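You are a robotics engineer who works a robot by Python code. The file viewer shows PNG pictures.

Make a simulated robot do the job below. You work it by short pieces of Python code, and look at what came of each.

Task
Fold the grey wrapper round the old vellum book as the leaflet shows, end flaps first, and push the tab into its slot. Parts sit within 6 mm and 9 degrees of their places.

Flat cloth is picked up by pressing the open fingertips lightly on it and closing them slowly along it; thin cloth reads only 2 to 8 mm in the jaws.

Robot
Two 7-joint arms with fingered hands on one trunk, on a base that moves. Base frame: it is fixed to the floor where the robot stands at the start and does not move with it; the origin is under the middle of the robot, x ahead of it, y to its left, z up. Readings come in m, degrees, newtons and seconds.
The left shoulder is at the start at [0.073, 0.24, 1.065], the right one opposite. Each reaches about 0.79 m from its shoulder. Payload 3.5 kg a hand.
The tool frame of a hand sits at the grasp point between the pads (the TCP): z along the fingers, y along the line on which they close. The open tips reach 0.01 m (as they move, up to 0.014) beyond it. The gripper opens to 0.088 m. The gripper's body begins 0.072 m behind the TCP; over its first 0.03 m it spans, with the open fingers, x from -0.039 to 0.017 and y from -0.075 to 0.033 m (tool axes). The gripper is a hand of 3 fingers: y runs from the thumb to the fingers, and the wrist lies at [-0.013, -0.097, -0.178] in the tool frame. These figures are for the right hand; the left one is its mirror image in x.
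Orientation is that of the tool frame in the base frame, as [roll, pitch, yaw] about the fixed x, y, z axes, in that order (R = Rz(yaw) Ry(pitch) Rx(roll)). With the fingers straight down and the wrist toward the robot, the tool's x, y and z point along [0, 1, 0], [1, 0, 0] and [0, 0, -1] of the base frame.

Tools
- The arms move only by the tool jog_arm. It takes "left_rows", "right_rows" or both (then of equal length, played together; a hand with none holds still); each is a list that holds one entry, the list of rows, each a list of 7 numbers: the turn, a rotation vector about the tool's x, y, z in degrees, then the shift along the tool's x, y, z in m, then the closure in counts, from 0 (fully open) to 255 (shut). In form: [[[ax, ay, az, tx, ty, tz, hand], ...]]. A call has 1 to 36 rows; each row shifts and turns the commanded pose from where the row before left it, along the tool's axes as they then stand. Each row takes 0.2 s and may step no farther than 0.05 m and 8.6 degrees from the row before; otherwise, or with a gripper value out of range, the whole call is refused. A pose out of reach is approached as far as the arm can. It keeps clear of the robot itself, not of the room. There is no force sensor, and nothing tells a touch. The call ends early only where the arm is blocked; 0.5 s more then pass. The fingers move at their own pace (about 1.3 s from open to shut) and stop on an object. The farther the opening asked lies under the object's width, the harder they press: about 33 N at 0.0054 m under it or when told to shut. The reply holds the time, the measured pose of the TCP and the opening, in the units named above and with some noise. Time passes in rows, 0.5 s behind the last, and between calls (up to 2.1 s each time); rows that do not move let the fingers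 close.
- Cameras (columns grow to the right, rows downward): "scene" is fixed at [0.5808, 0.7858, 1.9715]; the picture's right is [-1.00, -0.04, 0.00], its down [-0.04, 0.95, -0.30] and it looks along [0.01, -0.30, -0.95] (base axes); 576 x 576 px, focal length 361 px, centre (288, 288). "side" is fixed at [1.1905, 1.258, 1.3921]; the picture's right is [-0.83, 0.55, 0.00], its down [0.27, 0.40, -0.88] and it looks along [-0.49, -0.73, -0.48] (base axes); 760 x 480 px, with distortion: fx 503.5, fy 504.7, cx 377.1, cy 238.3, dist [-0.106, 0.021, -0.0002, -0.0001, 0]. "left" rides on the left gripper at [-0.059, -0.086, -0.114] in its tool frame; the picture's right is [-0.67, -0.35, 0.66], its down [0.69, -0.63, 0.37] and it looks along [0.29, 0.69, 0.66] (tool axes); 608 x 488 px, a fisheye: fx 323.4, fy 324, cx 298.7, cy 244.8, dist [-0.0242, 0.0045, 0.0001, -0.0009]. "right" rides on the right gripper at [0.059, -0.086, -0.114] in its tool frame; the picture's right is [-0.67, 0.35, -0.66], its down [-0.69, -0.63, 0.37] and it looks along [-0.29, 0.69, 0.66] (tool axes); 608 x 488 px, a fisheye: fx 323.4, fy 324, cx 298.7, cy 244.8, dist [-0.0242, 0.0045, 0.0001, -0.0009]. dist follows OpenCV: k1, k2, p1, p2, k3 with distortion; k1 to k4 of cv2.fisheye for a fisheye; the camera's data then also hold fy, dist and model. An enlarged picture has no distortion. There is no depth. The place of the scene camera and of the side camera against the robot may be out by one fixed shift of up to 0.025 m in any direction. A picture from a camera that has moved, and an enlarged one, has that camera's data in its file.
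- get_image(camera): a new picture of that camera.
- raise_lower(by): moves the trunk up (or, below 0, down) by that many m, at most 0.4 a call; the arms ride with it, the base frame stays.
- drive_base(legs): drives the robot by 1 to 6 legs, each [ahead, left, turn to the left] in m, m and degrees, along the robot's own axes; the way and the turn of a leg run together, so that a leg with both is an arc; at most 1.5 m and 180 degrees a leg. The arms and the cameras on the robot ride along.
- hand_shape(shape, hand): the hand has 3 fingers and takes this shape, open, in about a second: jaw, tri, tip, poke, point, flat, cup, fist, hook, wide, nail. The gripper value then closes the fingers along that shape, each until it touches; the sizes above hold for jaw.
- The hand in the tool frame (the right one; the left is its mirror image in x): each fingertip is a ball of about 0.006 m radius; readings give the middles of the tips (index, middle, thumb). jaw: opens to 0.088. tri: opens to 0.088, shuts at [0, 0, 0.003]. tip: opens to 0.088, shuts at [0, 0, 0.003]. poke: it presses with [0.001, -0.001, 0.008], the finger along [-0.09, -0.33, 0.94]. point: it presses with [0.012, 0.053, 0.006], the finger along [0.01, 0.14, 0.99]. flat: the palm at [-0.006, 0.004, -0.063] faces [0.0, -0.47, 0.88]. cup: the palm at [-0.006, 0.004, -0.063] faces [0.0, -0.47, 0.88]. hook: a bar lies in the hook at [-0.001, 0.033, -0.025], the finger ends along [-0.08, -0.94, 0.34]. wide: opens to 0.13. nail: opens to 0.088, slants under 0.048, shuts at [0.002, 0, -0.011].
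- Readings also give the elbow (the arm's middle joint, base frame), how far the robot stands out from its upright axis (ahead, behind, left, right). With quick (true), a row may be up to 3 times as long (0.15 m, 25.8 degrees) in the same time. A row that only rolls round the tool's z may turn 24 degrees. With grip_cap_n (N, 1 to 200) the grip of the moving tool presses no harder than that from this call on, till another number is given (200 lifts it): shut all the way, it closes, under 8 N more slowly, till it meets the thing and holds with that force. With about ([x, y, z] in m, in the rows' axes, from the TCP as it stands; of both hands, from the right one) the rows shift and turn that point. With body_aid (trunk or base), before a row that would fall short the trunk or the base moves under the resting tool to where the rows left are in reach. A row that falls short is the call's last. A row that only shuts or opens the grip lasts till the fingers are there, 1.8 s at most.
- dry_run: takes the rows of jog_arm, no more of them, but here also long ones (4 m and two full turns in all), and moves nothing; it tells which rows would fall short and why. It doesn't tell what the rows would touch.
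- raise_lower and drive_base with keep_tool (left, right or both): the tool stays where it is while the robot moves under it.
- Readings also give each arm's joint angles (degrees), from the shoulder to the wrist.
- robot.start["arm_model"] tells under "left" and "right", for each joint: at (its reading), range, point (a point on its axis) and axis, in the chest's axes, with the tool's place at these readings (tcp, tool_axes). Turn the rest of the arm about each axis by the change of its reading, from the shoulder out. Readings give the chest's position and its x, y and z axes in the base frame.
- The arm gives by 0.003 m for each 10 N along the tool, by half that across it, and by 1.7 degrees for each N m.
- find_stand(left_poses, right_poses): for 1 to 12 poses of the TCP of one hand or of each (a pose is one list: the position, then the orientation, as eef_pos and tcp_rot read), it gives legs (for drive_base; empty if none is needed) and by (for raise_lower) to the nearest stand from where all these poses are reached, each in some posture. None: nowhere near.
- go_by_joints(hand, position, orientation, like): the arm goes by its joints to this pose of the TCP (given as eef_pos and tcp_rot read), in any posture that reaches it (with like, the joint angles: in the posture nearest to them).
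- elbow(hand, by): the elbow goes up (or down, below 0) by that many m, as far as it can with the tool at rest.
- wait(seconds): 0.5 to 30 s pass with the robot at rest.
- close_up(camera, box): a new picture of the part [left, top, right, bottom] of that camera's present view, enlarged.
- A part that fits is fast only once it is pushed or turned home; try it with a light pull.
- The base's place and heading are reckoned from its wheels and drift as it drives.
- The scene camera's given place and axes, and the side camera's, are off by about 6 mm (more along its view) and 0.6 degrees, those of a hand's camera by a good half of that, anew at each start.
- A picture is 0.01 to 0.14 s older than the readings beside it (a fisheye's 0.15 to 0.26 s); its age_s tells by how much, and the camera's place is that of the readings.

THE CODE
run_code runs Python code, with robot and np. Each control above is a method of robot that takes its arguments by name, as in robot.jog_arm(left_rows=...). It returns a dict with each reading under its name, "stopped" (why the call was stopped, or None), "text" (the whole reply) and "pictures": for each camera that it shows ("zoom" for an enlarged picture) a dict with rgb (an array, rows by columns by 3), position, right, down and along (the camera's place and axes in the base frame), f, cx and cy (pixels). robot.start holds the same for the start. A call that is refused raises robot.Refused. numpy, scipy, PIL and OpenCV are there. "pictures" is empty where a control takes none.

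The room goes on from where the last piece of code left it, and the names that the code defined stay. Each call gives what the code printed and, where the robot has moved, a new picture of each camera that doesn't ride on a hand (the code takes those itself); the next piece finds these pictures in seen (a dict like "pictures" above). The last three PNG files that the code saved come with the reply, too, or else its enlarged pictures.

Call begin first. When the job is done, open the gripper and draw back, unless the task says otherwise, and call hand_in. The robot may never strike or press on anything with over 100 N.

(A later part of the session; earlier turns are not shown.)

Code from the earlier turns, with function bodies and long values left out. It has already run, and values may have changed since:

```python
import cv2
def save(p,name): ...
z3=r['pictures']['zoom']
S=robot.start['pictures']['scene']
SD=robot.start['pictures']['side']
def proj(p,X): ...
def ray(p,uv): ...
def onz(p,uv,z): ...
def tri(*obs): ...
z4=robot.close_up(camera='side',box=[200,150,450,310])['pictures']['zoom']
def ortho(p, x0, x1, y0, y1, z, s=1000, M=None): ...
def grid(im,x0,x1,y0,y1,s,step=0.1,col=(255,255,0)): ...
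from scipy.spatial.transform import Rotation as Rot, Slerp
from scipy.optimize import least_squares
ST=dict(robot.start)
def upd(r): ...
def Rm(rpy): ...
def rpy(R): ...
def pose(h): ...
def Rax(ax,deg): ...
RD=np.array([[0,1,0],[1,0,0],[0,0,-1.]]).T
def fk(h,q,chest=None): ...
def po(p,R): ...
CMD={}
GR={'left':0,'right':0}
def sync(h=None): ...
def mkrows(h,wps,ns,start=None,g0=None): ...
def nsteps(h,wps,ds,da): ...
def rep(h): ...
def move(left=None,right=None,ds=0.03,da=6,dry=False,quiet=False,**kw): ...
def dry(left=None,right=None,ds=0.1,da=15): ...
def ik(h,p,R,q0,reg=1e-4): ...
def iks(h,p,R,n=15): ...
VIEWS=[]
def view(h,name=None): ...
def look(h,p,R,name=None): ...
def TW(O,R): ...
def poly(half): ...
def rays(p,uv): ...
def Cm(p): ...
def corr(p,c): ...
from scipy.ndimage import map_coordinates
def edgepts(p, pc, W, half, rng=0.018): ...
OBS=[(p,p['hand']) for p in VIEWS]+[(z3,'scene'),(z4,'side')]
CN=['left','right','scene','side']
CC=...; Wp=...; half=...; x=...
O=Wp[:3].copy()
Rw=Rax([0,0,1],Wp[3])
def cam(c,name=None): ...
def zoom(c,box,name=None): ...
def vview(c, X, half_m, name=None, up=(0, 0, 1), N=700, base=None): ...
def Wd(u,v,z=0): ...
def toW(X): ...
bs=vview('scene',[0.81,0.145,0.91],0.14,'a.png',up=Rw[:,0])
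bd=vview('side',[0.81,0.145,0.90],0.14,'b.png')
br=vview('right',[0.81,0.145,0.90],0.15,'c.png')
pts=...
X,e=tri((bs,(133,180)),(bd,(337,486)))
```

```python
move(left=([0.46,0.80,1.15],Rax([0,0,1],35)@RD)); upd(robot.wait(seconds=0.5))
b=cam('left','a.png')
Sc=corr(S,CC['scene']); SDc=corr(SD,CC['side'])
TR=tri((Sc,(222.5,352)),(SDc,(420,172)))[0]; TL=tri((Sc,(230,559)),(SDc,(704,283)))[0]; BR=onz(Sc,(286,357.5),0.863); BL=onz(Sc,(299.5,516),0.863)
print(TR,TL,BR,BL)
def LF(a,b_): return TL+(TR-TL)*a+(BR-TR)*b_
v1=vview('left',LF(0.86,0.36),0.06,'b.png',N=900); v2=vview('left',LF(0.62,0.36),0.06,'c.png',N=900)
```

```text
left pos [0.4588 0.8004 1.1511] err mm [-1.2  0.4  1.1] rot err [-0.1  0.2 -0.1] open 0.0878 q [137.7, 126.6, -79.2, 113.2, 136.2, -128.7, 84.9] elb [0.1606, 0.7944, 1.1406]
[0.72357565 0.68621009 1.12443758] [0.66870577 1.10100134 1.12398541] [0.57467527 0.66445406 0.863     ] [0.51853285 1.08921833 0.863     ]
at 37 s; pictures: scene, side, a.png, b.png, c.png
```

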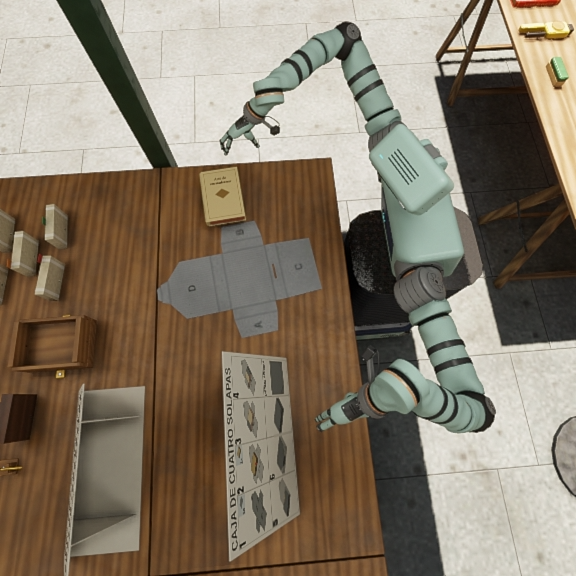

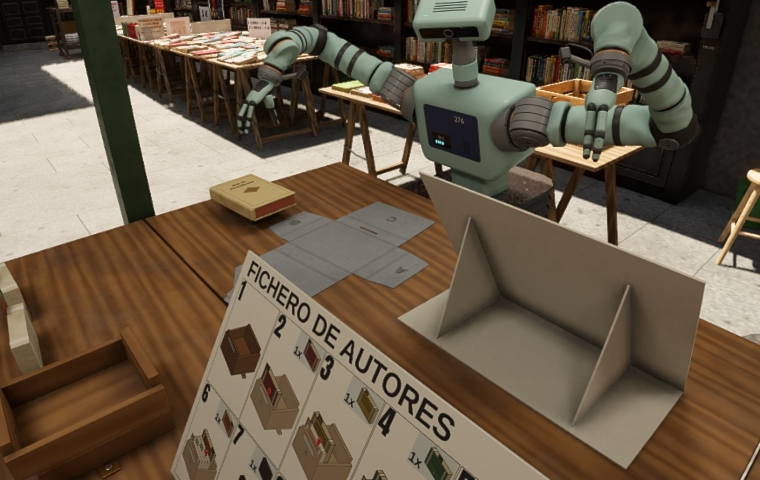

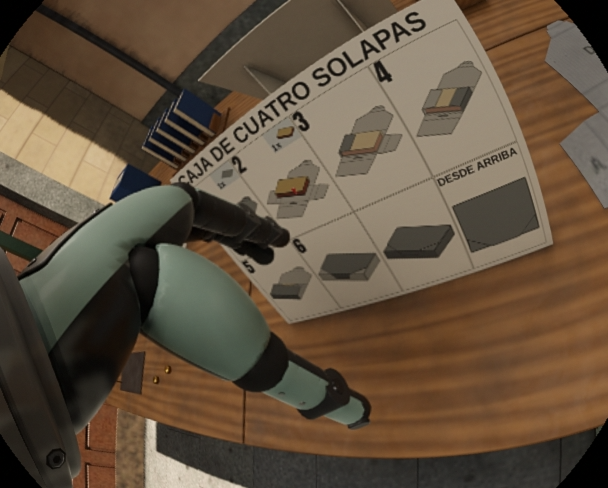

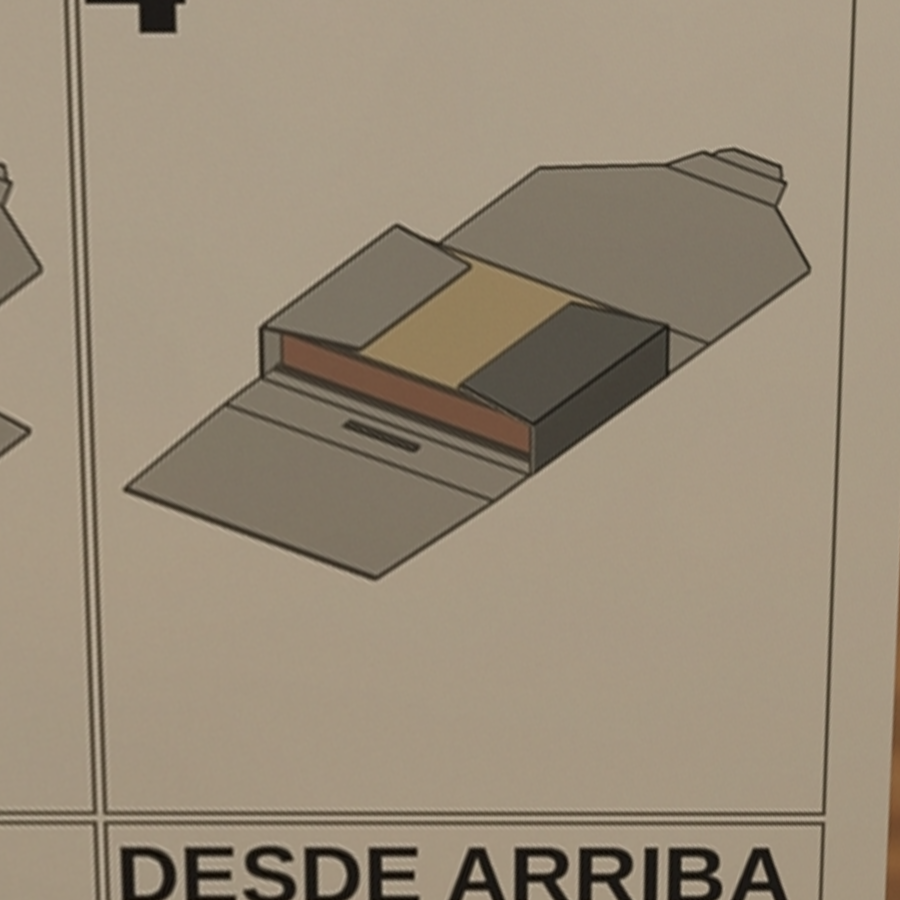

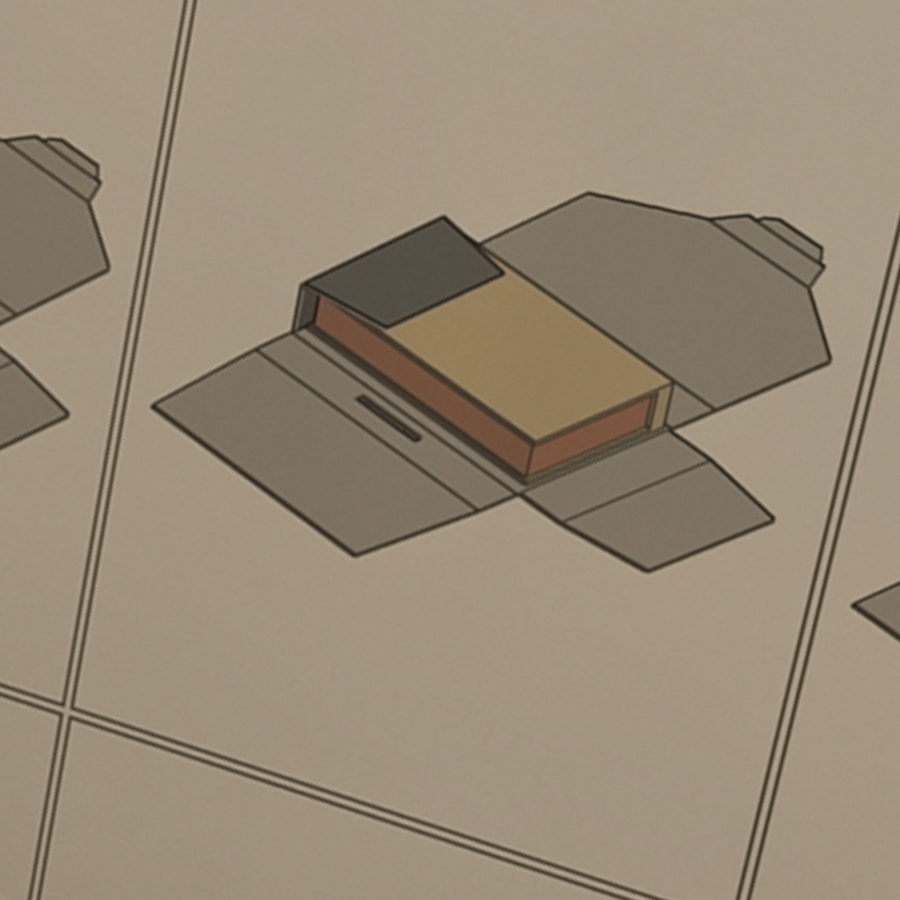

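```python
P3=np.array([[-0.226,0.093,0],[-0.226,-0.093,0],[0.216,0.0985,0],[0.216,-0.0985,0],[-0.058,-0.196,0],[0.058,-0.196,0],[-0.070,0.099,0.034],[0.070,0.099,0.034],[-0.058,0.037,0.034],[0.058,0.037,0.034],[-0.070,-0.0985,0],[0.070,-0.0985,0]])
U=np.array([[152,407],[356,555],[589,193],[831,359],[648,571],[774,519],[304,284],[444,217],[386,327],[504,273],[520,494],[669,428.]])
A=[]
for X,(u,v) in zip(P3,U):
    X=np.r_[X,1]; A+= [np.r_[X,0,0,0,0,-u*X[:3]],np.r_[0,0,0,0,X,-v*X[:3]]]
m=np.linalg.lstsq(np.array(A),U.ravel(),rcond=None)[0]; Pm=np.r_[m,1].reshape(3,4)
f=lambda X:(lambda y:y[:2]/y[2])(Pm@np.r_[X,1])
print(np.round([f(X)-u for X,u in zip(P3,U)],1).ravel())
for uv,z in(((535,441),0.032),((672,382),0.032),((526,485),0.0)):
    print(least_squares(lambda a:f([a[0],a[1],z])-uv,[0,0]).x.round(4))
v3=vview('left',LF(0.62,0.8),0.05,'a.png',N=900); v4=vview('left',LF(0.38,0.8),0.05,'b.png',N=900); v5=vview('left',LF(0.86,0.8),0.06,'c.png',N=900)
```

```text
[ 0.1 -0.6  0.   1.3 -0.2  0.1  0.3  0.3 -0.3 -0.7  0.5 -0.6  0.3 -0.2  0.2 -0.2 -0.2  0.7 -0.3 -0.2 -0.  -0.9 -0.4  1.2]
[-0.0612 -0.0964]
[ 0.0674 -0.0971]
[-0.0596 -0.0944]
at 37 s; pictures: a.png, b.png, c.png
```

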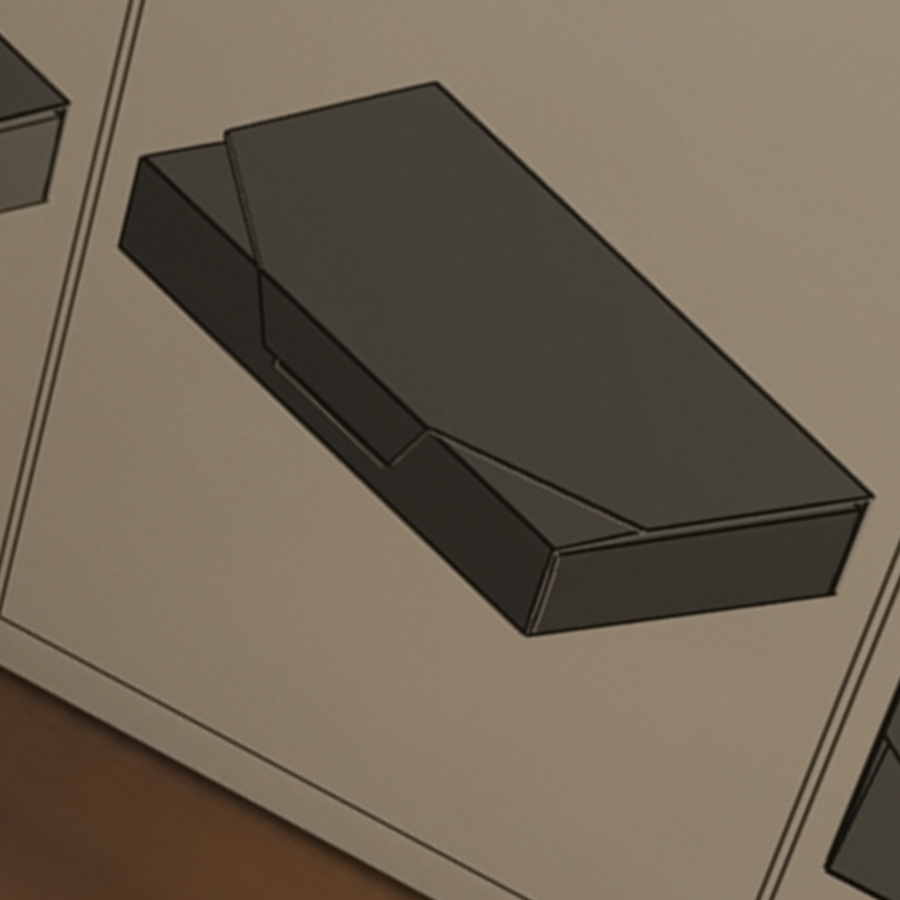

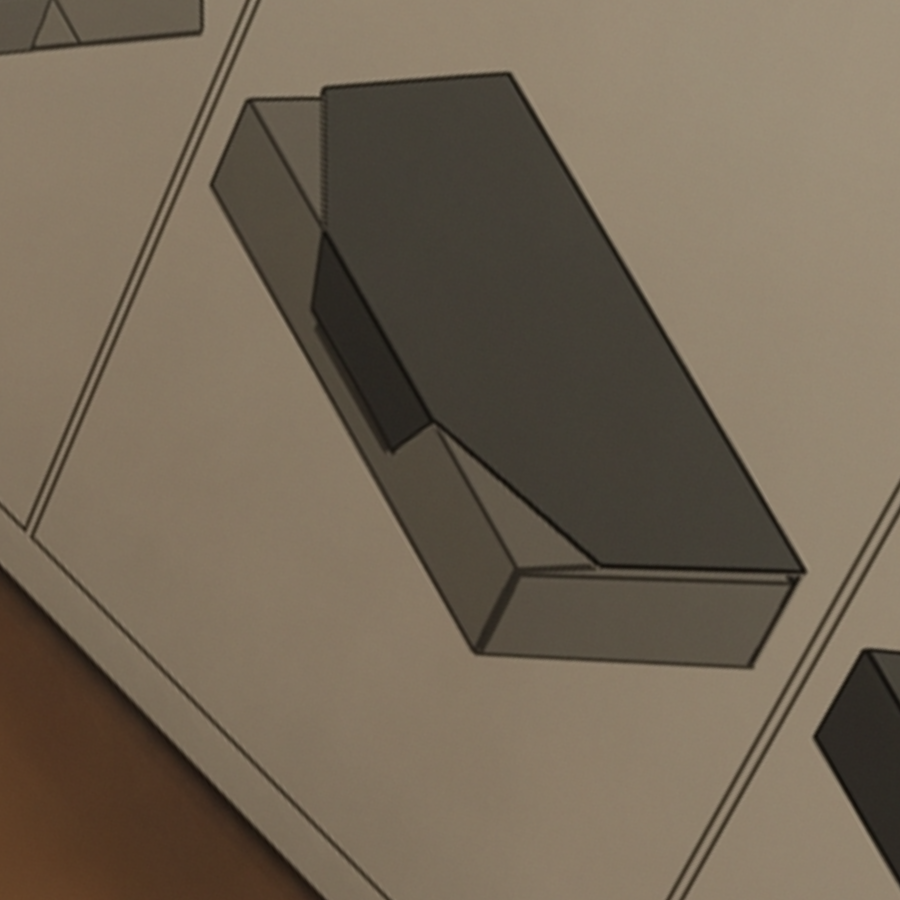

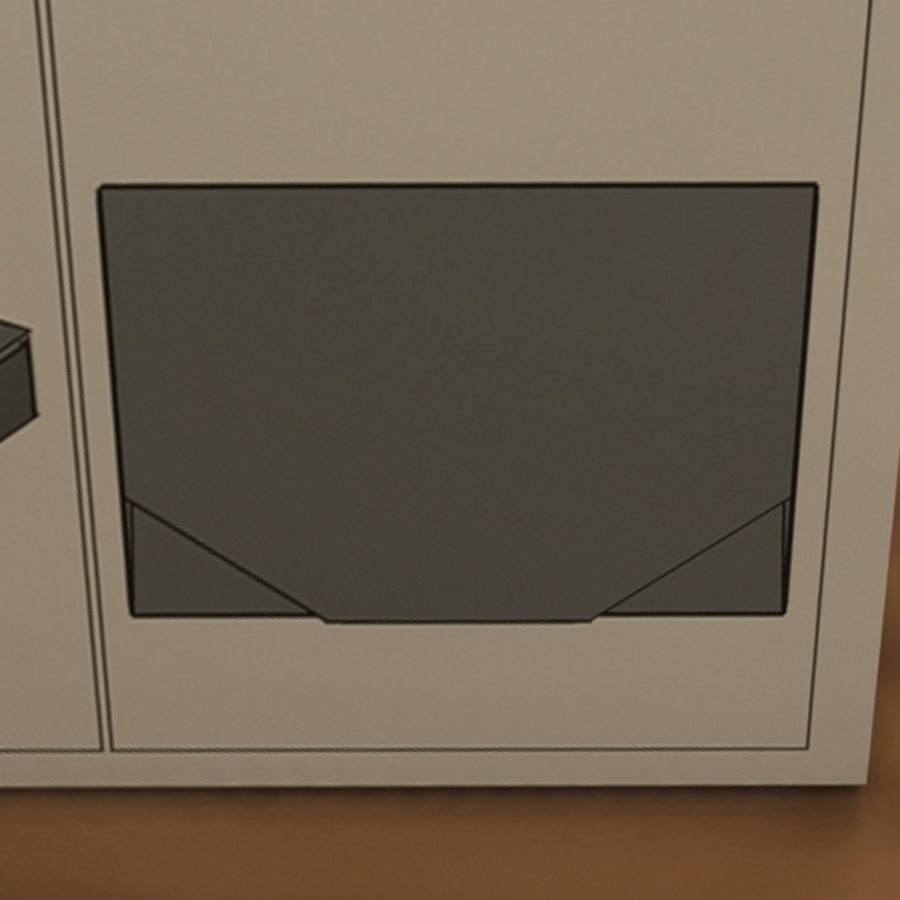

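```python
move(left=([0.56,0.56,1.05],Rw@RD)); move(right=([0.66,0.22,1.03],Rw@RD))
r=upd(robot.hand_shape(shape='nail',hand='right')); print(r['right_fingertips'],r['right_opening'])
def grip(h,g,**kw):
    r=upd(robot.jog_arm(**{h+'_rows':[[[0,0,0,0,0,0,float(g)]]]},**kw)); GR[h]=g; return r
for g in (60,100,120,140,170,200,230,255,150):
    r=grip('right',g); print(g,r['right_opening'],r['right_fingertips'])
p,R=pose('right')
vview('side',p+[0,0,0.03],0.07,'a.png'); vview('left',p+[0,0,0.03],0.07,'b.png'); cam('right','c.png');
```

```text
left pos [0.5609 0.561  1.0523] err mm [0.9 1.  2.3] rot err [ 0.1 -0.2  0.2] open 0.0878 q [131.1, 98.1, -86.6, 137.2, 117.6, -98.3, 105.9] elb [0.2925, 0.7803, 1.2084]
right pos [0.6594 0.2188 1.0305] err mm [-0.6 -1.2  0.5] rot err [-0.1  0.3  0. ] open 0.0876 q [136.5, 69.4, -98.2, 123.6, -117.9, 78.7, -123.9] elb [0.5025, -0.0915, 1.2538]
[[0.0009, 0.0486, 0.002], [-0.0075, -0.0033, -0.0387], [0.0, -0.0498, 0.0008]] 0.0879
60 0.0686 [[-0.0004, 0.0328, 0.002], [-0.0081, -0.0031, -0.04], [-0.0007, -0.0325, 0.0022]]
100 0.0245 [[0.0013, 0.0134, -0.0096], [-0.0078, -0.0024, -0.0433], [0.0007, -0.0153, -0.0088]]
120 0.0458 [[-0.0011, 0.0286, -0.0111], [-0.0081, -0.0034, -0.0387], [-0.0003, -0.0302, -0.0114]]
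140 0.0405 [[0.0011, 0.0242, -0.011], [-0.0081, -0.0034, -0.0387], [-0.0004, -0.0254, -0.012]]
170 0.0291 [[0.002, 0.0203, -0.0098], [-0.0081, -0.0034, -0.0387], [0.0006, -0.0214, -0.0118]]
200 0.0182 [[0.002, 0.0154, -0.0096], [-0.0078, -0.0038, -0.0399], [0.0023, -0.0161, -0.0119]]
230 0.0076 [[0.0028, 0.0089, -0.0093], [-0.0085, -0.0037, -0.0393], [0.0017, -0.0099, -0.012]]
255 0.0 [[0.0039, 0.0026, -0.0098], [-0.0076, -0.0021, -0.04], [0.0023, -0.005, -0.012]]
150 0.0352 [[0.0006, 0.024, -0.0102], [-0.0068, -0.0044, -0.0392], [0.001, -0.0234, -0.0111]]
at 52 s; pictures: scene, side, a.png, b.png, c.png
```

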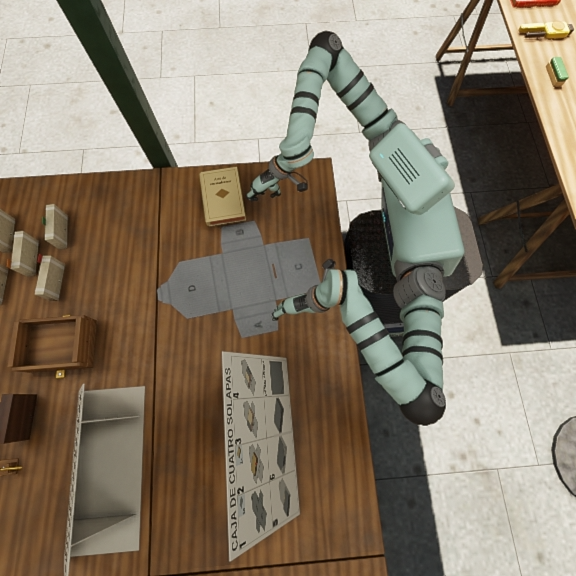

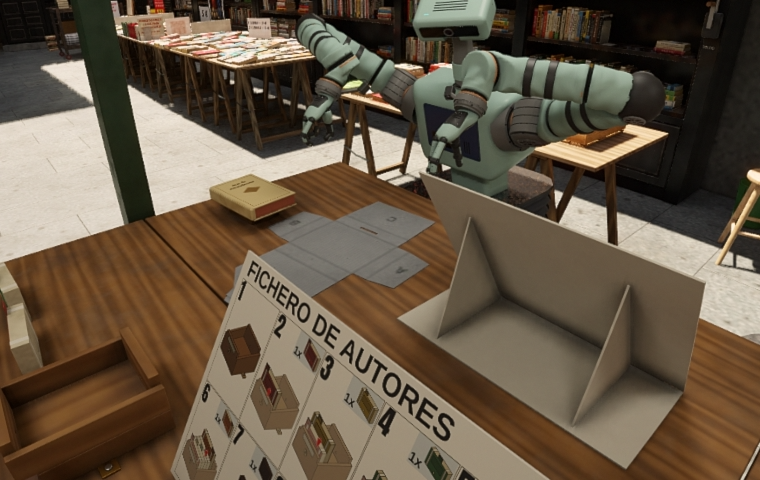

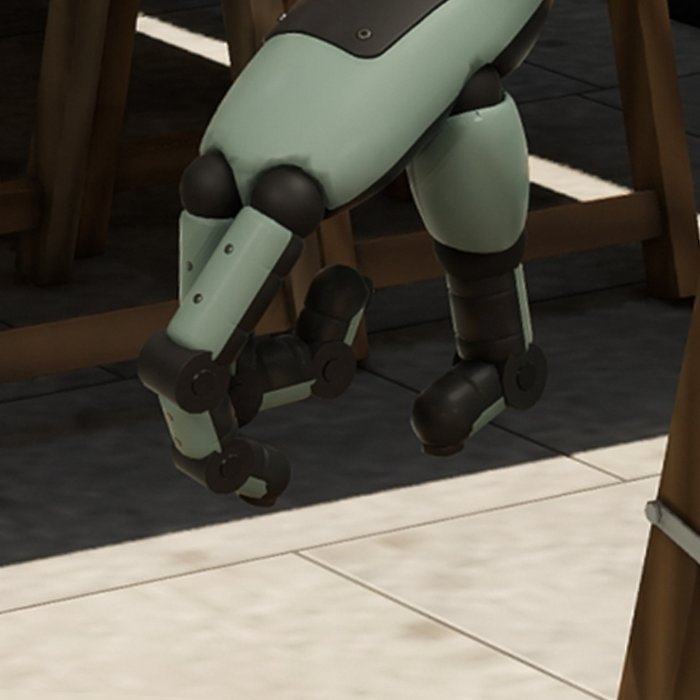

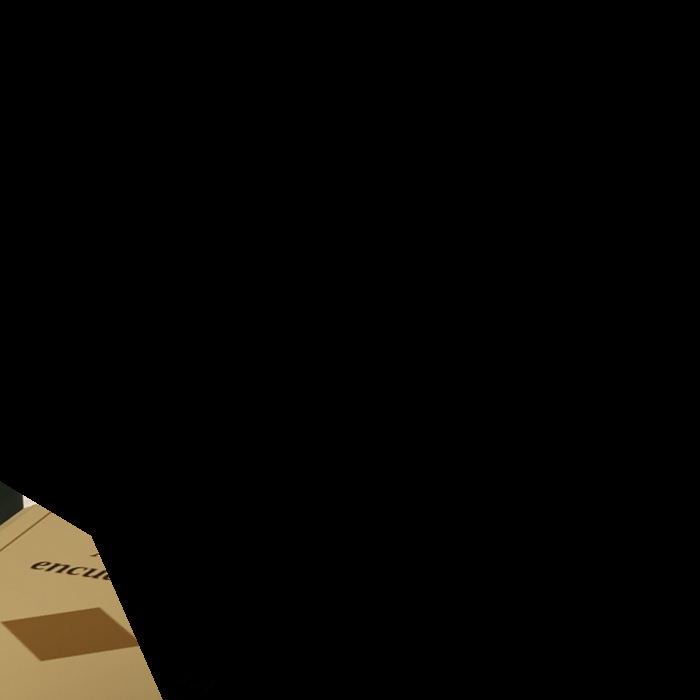

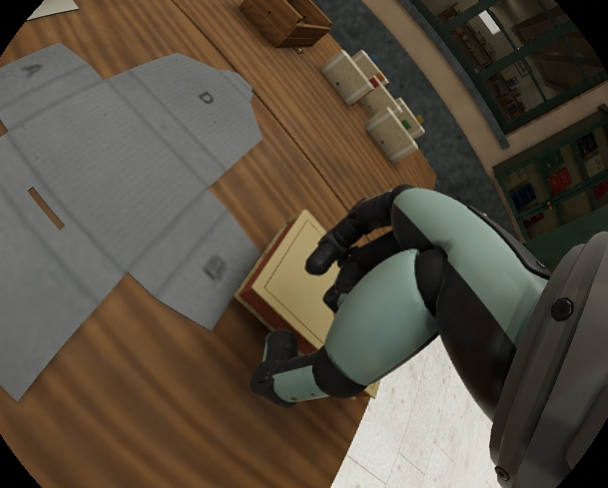

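```python
GR['right']=0
r=upd(robot.hand_shape(shape='jaw',hand='right'))
r=upd(robot.jog_arm(left_rows=[[[0,0,0,0,0,0,30.]]],right_rows=[[[0,0,0,0,0,0,30.]]])); GR['left']=GR['right']=30
print(ST['left_fingertips'],ST['right_fingertips'])
def tips(h):
    p,R=pose(h); return p+np.array(ST[h+'_fingertips'])@R.T
Bc=Wd(0.0325,-0.2826,0.046); Rb=Rax([0,0,1],Wp[3]-1.93)
TILT=18
FT={h:np.array(ST[h+'_fingertips']) for h in('left','right')}
def bookpose(h,c,Rbk,gap,dz=0.002):
    s=1 if h=='left' else -1
    R0=Rax([1,0,0],-s*TILT)@RD
    a,b=R0@FT[h][0],R0@FT[h][2]
    R0=Rax([0,0,1],-np.degrees(np.arctan2((a-b)[1],(a-b)[0])))@R0
    mid=R0@(FT[h][0]+FT[h][2])/2
    return c+Rbk@(np.array([0,s*(0.095+0.006+gap),dz])-mid), Rbk@R0
for h in FT:
    p,R=bookpose(h,Bc,Rb,0.015); print(h,p,rpy(R),((p+FT[h]@R.T-Bc)@Rb).round(4),R[:,2])
up=np.array([0,0,1.])
pl,Rl=bookpose('left',Bc,Rb,0.015); pr,Rr=bookpose('right',Bc,Rb,0.015)
dry(right=[(pr+up*0.1,Rr),(pr,Rr)]); 
move(right=(pr+up*0.1,Rr))
dry(left=[(pl+up*0.1,Rl),(pl,Rl)])
```

```text
[[-0.0051, 0.0426, 0.004], [0.009, 0.0441, 0.0032], [0.0005, -0.0433, 0.0029]] [[0.0044, 0.0408, 0.0053], [-0.0091, 0.0453, 0.0035], [0.0002, -0.0447, 0.0028]]
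left [0.78728896 0.25812535 0.91222591] [180.          18.         106.72674799] [[ 0.043   0.116   0.0023]
 [ 0.0436  0.1297 -0.0013]
 [-0.043   0.116   0.0017]] [ 0.08893745 -0.29594194 -0.95105652]
right [0.84239849 0.02575369 0.91279654] [180.         -18.          99.76189682] [[ 0.0428 -0.116   0.0015]
 [ 0.0466 -0.1296 -0.001 ]
 [-0.0428 -0.116   0.0025]] [-0.05239511  0.3045427  -0.95105652]
4 every row is in reach
right fingertips at the last pose, as now bent (base frame): [[0.882, 0.039, 0.91], [0.889, 0.025, 0.907], [0.798, 0.019, 0.91]]
right pos [0.8427 0.0215 1.0132] err mm [ 0.3 -4.3  0.4] rot err [ 0.2 -0.1 -0.6] open 0.0795 q [100.8, 83.0, -76.3, 81.7, -91.9, 63.6, -172.2] elb [0.4939, -0.1734, 1.1481]
5 every row is in reach
left fingertips at the last pose, as now bent (base frame): [[0.831, 0.265, 0.911], [0.827, 0.278, 0.907], [0.744, 0.244, 0.91]]
at 57 s; pictures: scene, side
```

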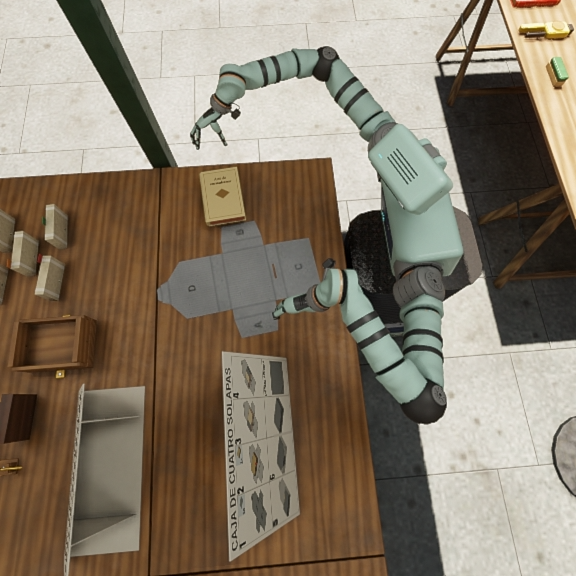

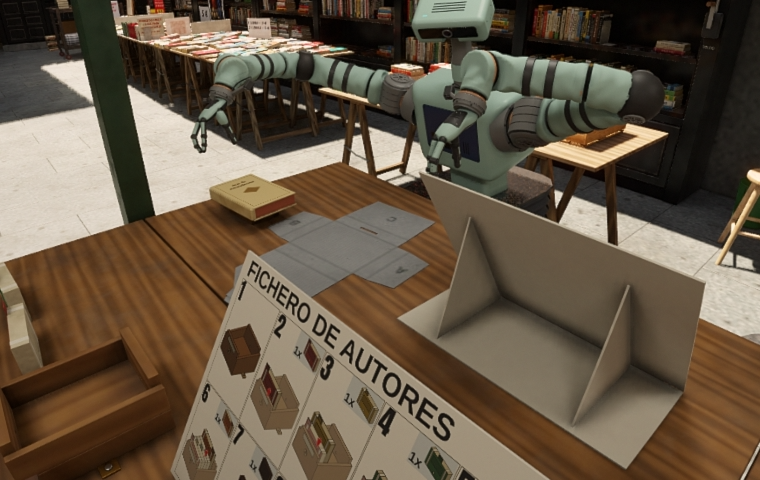

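```python
pp=np.array([0.72,0.0,1.15]); move(right=(pp,Rr))
q,e,a,el=ik('right',pp,Rr,np.array([120,85,-85,100,100,-80,40.])); print(q.round(),e,a,el)
def gj(h,p,R,like):
    r=upd(robot.go_by_joints(hand=h,position=list(map(float,p)),orientation=list(map(float,rpy(R))),like=list(map(float,like)))); CMD[h]=(np.array(p,float),R); rep(h)
gj('right',pp,Rr,q)
move(right=(pr+up*0.07,Rr))
move(left=(pl+up*0.07,Rl))
```

```text
right pos [0.7197 0.0016 1.1475] err mm [-0.3  1.6 -2.5] rot err [ 0.1  0.1 -0.6] open 0.0795 q [139.8, 100.6, -98.0, 98.4, -90.4, 82.5, -172.1] elb [0.3966, -0.2082, 1.2066]
[126. 100. -82.  97. 137. -85.  56.] 7.780173408988802e-07 0.001418314124046144 [ 0.40879032 -0.21099666  1.19492507]
right pos [ 0.7197 -0.0009  1.1509] err mm [-0.3 -0.9  0.9] rot err [ 0.3 -0.2  0. ] open 0.0794 q [127.9, 100.6, -84.1, 97.8, 137.1, -85.0, 56.0] elb [0.405, -0.2076, 1.197]
right pos [0.8438 0.0263 0.9817] err mm [ 1.4  0.5 -1.1] rot err [ 0.1 -0.1  0.1] open 0.0794 q [101.6, 83.0, -83.2, 83.8, 121.5, -56.1, 39.5] elb [0.4914, -0.1732, 1.1531]
left pos [0.7839 0.2563 0.9794] err mm [-3.4 -1.8 -2.8] rot err [ 0.2  0.1 -0.1] open 0.0782 q [119.4, 31.4, -87.4, 81.3, 92.8, -77.1, 121.4] elb [0.5231, 0.5436, 1.1754]
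at 69 s; pictures: scene, side
```

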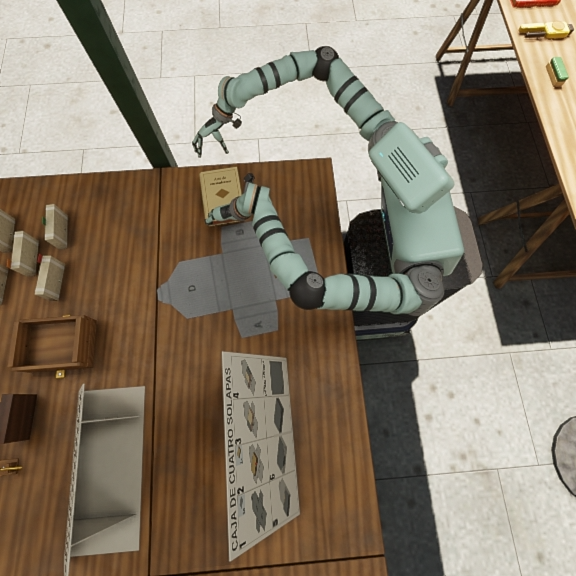

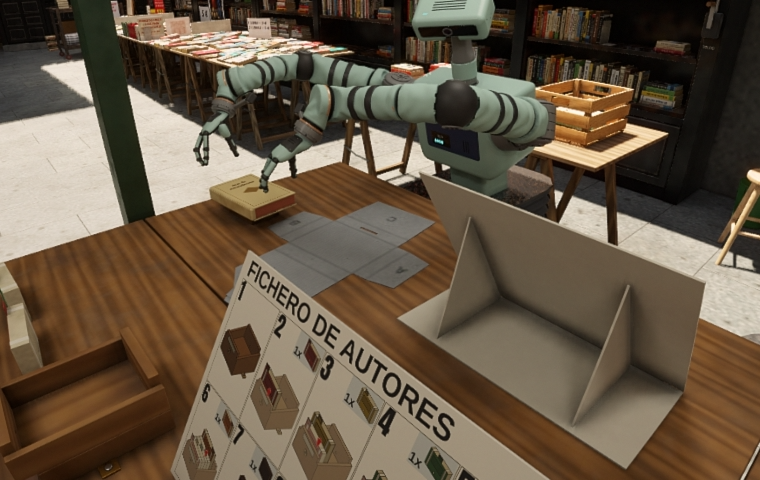

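```python
def avg(n=6):
    acc={h:[[],[]] for h in('left','right')}
    for i in range(n):
        upd(robot.wait(seconds=0.5))
        for h in acc: p,R=pose(h); acc[h][0].append(p); acc[h][1].append(R)
    out={}
    for h in acc:
        out[h]=(np.mean(acc[h][0],0),Rot.from_matrix(np.array(acc[h][1])).mean().as_matrix())
        ST[h+'_eef_pos']=out[h][0]; ST[h+'_tcp_rot']=rpy(out[h][1]); ST[h+'_sd']=np.std(acc[h][0],0)
    return out
def resync(hs=('left','right'),n=6):
    a=avg(n)
    for h in hs:
        print(h,'resync',((a[h][0]-CMD[h][0])*1000).round(1),np.degrees(Rot.from_matrix(a[h][1]@CMD[h][1].T).as_rotvec()).round(2),'sd',(ST[h+'_sd']*1000).round(1)); CMD[h]=a[h]
resync()
print(ST['left_fingertips'],ST['right_fingertips'])
FT={h:np.array(ST[h+'_fingertips']) for h in('left','right')}
pl,Rl=bookpose('left',Bc,Rb,0.015); pr,Rr=bookpose('right',Bc,Rb,0.015)
move(left=(pl,Rl),right=(pr,Rr),ds=0.012)
resync()
for h in FT: print(h,((tips(h)-Bc)@Rb).round(4))
vview('side',Bc,0.16,'a.png'); cam('left','b.png'); cam('right','c.png');
```

```text
left resync [-3.3 -1.8 -2.9] [ 0.16  0.15 -0.06] sd [0. 0. 0.]
right resync [ 1.1 -0.4 -1.9] [ 0.11 -0.08  0.11] sd [0. 0. 0.]
[[-0.0044, 0.0448, 0.0034], [0.0083, 0.0447, 0.0035], [0.0, -0.0461, 0.0029]] [[0.0052, 0.0433, 0.0032], [-0.0106, 0.0442, 0.003], [0.0002, -0.0447, 0.0028]]
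left pos [0.7897 0.258  0.9134] err mm [ 2.  -0.   1.4] rot err [-0.3  0.1 -0. ] open 0.0782 q [112.6, 29.5, -89.4, 81.4, 83.7, -71.7, 122.5] elb [0.5348, 0.5437, 1.1347]
right pos [0.8401 0.0277 0.9128] err mm [-1.1  2.2  1.1] rot err [ 0.1 -0.1  0.1] open 0.0797 q [93.5, 81.6, -84.1, 86.3, 114.2, -45.3, 38.3] elb [0.4964, -0.1759, 1.1302]
left resync [ 2.  -0.1  1.4] [-0.24  0.13 -0.05] sd [0. 0. 0.]
right resync [-0.9  2.1  0.9] [ 0.11 -0.08  0.09] sd [0. 0. 0.]
left [[ 0.0474  0.1154  0.0037]
 [ 0.0468  0.1274 -0.0003]
 [-0.0436  0.1154  0.0031]]
right [[ 0.0436 -0.1137  0.0036]
 [ 0.0437 -0.1288 -0.0011]
 [-0.0445 -0.1138  0.0023]]
at 77 s; pictures: scene, side, a.png, b.png, c.png
```

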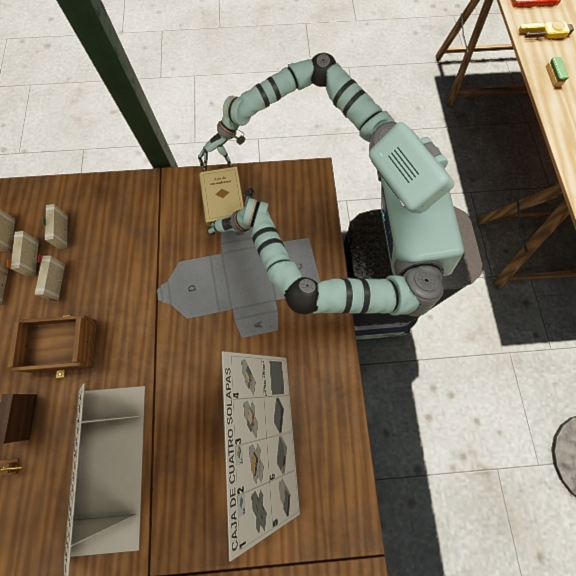

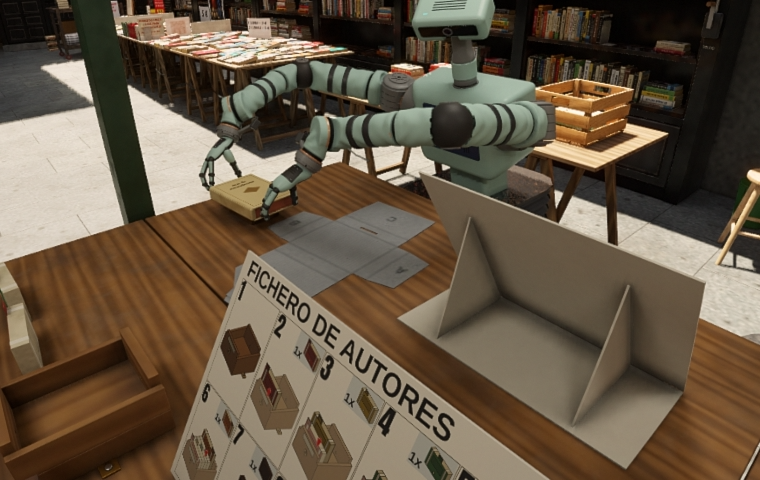

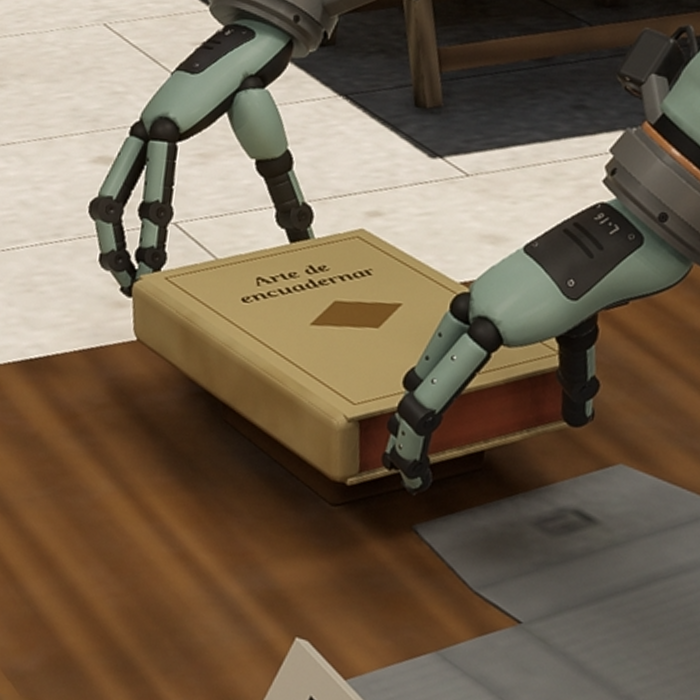

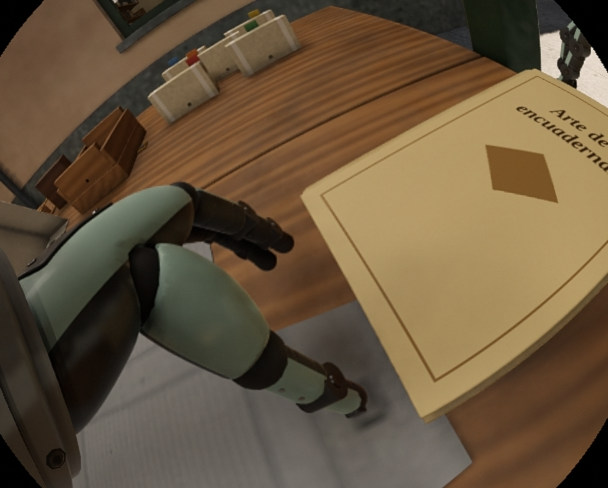

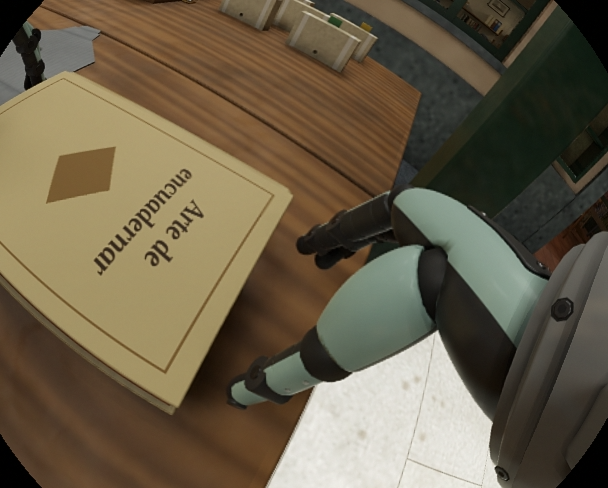

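```python
MT={}
for h in('left','right'):
    vs=[p for p in VIEWS if p['hand']==h]
    MT[h]=(np.mean([p['tool'][1].T@(p['position']-p['tool'][0]) for p in vs],0),Rot.from_matrix(np.array([p['tool'][1].T@Cm(p) for p in vs])).mean().as_matrix())
    print(h,MT[h][0].round(4),MT[h][1].T.round(3))
def camtool(h):
    p=robot.get_image(camera=h)['pictures'][h]; R=Cm(p)@MT[h][1].T; return p['position']-R@MT[h][0],R
def calib(hs=('left','right'),n=6,d=0.003,verbose=False):
    base={h:CMD[h] for h in hs}; E={h:[] for h in hs}
    for i in range(n):
        move(**{h:(base[h][0]+up*d*((i+1)%2),base[h][1]) for h in hs},quiet=True)
        for h in hs:
            p,R=pose(h); pc,Rc=camtool(h)
            E[h].append(np.r_[(p-CMD[h][0])*1000,np.degrees(Rot.from_matrix(R@CMD[h][1].T).as_rotvec()),(pc-CMD[h][0])*1000,np.degrees(Rot.from_matrix(Rc@CMD[h][1].T).as_rotvec())])
    for h in hs:
        e=np.array(E[h]); 
        if verbose: print(e.round(2))
        m=e.mean(0); print(h,'mean',m.round(2),'sd',e.std(0).round(2))
        CMD[h]=(CMD[h][0]+m[:3]/1000,Rot.from_rotvec(np.radians(m[3:6])).as_matrix()@CMD[h][1])
calib(n=8,verbose=True)
```

```text
left [-0.0583 -0.0856 -0.1144] [[-0.671 -0.348  0.655]
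 [ 0.685 -0.63   0.366]
 [ 0.285  0.694  0.661]]
right [ 0.0577 -0.0859 -0.1127] [[-0.67   0.348 -0.656]
 [-0.685 -0.63   0.365]
 [-0.286  0.694  0.661]]
[[ 1.28  0.3   0.22 -0.    0.   -0.   -0.78 -0.58  1.82  0.09  0.22 -0.13]
 [ 1.78  0.5   1.22 -0.1  -0.03 -0.   -0.13 -0.22  1.    0.05  0.07 -0.02]
 [ 0.58  2.    1.82 -0.    0.   -0.    1.62  0.38  2.84  0.1   0.05 -0.17]
 [ 1.58  1.8   1.42 -0.12  0.06 -0.03  1.72  0.31  0.88 -0.03  0.04 -0.01]
 [ 0.38  1.4   1.52 -0.    0.   -0.    0.36  1.61  3.55  0.03  0.01 -0.12]
 [ 1.48  1.1   1.52 -0.03  0.09 -0.03  2.35  0.76  2.01  0.1   0.09 -0.04]
 [ 0.98  1.2   1.52 -0.    0.   -0.    0.47  1.14  2.14  0.07  0.04 -0.08]
 [ 0.08  1.3   2.62 -0.    0.   -0.    0.76 -0.08  2.75  0.08  0.04 -0.19]]
left mean [ 1.02  1.2   1.48 -0.03  0.02 -0.01  0.8   0.42  2.12  0.06  0.07 -0.1 ] sd [0.58 0.54 0.62 0.05 0.04 0.01 0.97 0.68 0.86 0.04 0.06 0.06]
[[-0.33 -1.5  -1.1   0.   -0.    0.    2.64 -1.57  1.01  0.14 -0.13 -0.01]
 [-0.23 -2.4   0.9   0.   -0.    0.    0.79 -1.37  1.24 -0.   -0.01  0.05]
 [ 1.57 -1.3  -0.6   0.   -0.    0.    0.04 -2.2   1.11  0.12  0.   -0.01]
 [-0.03 -2.2   1.1   0.   -0.    0.    0.94 -1.76  1.49 -0.02 -0.04  0.02]
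 [ 0.67 -2.1   1.    0.   -0.    0.   -0.81 -1.6   1.21  0.02 -0.06  0.01]
 [ 0.47 -2.4   0.2   0.   -0.    0.    0.21 -2.87  1.18  0.02  0.02  0.15]
 [ 0.57 -2.5   0.8   0.   -0.    0.    1.31 -3.05  0.72  0.08 -0.07  0.02]
 [-1.53 -3.5  -0.1   0.   -0.    0.    0.91 -3.39  1.92  0.04 -0.07  0.11]]
right mean [ 0.14 -2.24  0.28  0.   -0.    0.    0.75 -2.22  1.24  0.05 -0.05  0.04] sd [0.85 0.63 0.76 0.   0.   0.   0.95 0.73 0.33 0.05 0.05 0.05]
at 82 s; pictures: scene, side
```

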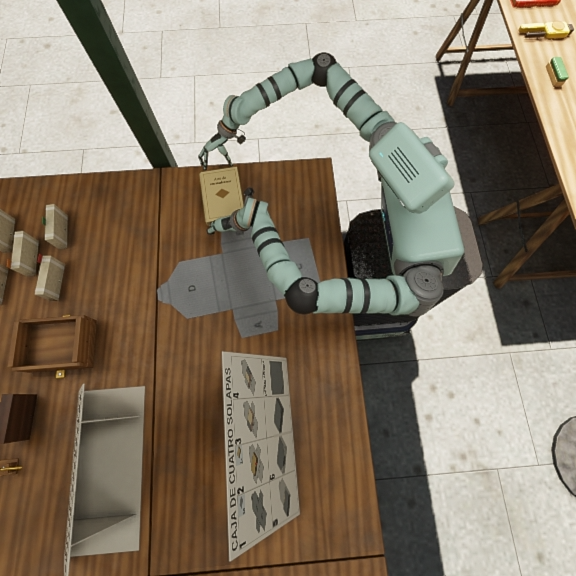

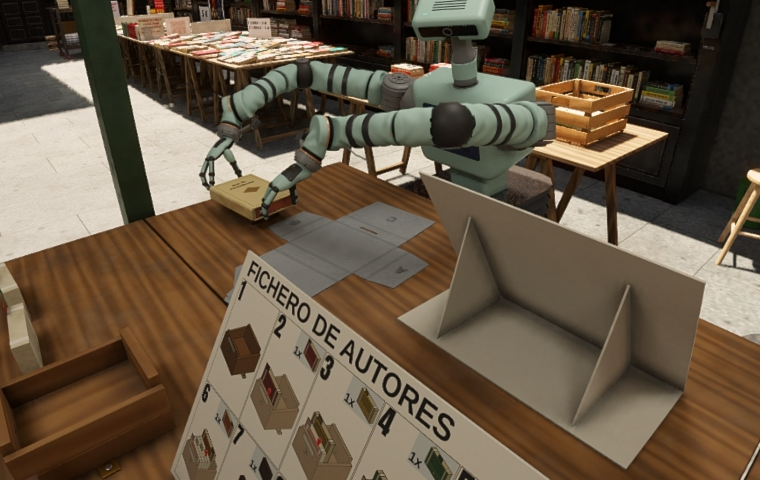

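```python
def both(c,Rbk,gap,dz=0.002,**kw):
    return move(left=bookpose('left',c,Rbk,gap,dz),right=bookpose('right',c,Rbk,gap,dz),quiet=True,**kw)
def brep(c,Rbk,tag=''):
    for h in FT:
        p,R=pose(h)
        print(tag,h[0],'arm err',((p-CMD[h][0])@Rbk*1000).round(1),'rot',np.degrees(Rot.from_matrix(R@CMD[h][1].T).as_rotvec()@Rbk).round(1),'fing',((np.array(ST[h+'_fingertips'])-FT[h])*1000).round(1).tolist())
for gap in (0.005,0.002,0.0,-0.002,-0.004,-0.006):
    both(Bc,Rb,gap,dz=0.001,ds=0.003); brep(Bc,Rb,gap)
vview('side',Bc,0.16,'a.png'); cam('left','b.png'); cam('right','c.png');
```

```text
0.005 l arm err [-0.6 -0.4 -0.1] rot [-0.1 -0.2 -0.2] fing [[0.0, 0.0, 0.0], [0.0, 0.0, 0.0], [0.0, 0.0, 0.0]]
0.005 r arm err [ 1.7 -0.8  0.8] rot [-0.3 -0.1 -0.4] fing [[0.0, 0.0, 0.0], [0.0, 0.0, 0.0], [0.0, 0.0, 0.0]]
0.002 l arm err [-1.2  2.2 -0.5] rot [ 0.3 -0.2 -0.1] fing [[0.0, 0.0, 0.0], [0.0, 0.0, 0.0], [0.0, 0.0, 0.0]]
0.002 r arm err [ 1.5 -0.6  0.5] rot [-0.3 -0.1 -0.4] fing [[0.0, 0.0, 0.0], [0.0, 0.0, 0.0], [0.0, 0.0, 0.0]]
0.0 l arm err [-0.9  0.7 -1.5] rot [ 0.4 -0.2 -0.1] fing [[0.0, 0.0, 0.0], [0.0, 0.0, 0.0], [0.0, 0.0, 0.0]]
0.0 r arm err [-0.2 -0.4  0.3] rot [-0.3 -0.1 -0.4] fing [[0.0, 0.0, 0.0], [0.0, 0.0, 0.0], [0.0, 0.0, 0.0]]
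-0.002 l arm err [-2.4  1.4 -1. ] rot [ 0.4 -0.2 -0.1] fing [[0.0, 0.0, 0.0], [0.0, 0.0, 0.0], [1.2, 0.8, -0.2]]
-0.002 r arm err [ 0.4 -0.9 -0.4] rot [-0.4 -0.1 -0.4] fing [[0.0, 0.0, 0.0], [0.0, 0.0, 0.0], [-1.3, 0.7, 0.2]]
-0.004 l arm err [-0.7  2.3 -1. ] rot [ 0.4 -0.2 -0. ] fing [[0.1, -0.2, 0.1], [0.0, 0.0, 0.0], [1.4, 0.2, -1.3]]
-0.004 r arm err [ 0.3 -2.4  1.6] rot [-0.4 -0.1 -0.5] fing [[-1.0, -10.0, 2.6], [1.4, -6.4, 0.1], [-0.8, 17.7, 2.4]]
-0.006 l arm err [ 0.9  2.  -0.4] rot [ 0.5 -0.3  0.1] fing [[0.8, -0.9, 0.5], [0.0, 0.0, 0.0], [2.0, -0.1, -0.7]]
-0.006 r arm err [-0.2 -2.5  1. ] rot [-0.5  0.1 -0.5] fing [[-2.1, -6.7, 1.8], [0.4, -1.1, 0.0], [-3.5, 4.8, 0.2]]
at 87 s; pictures: scene, side, a.png, b.png, c.png
```

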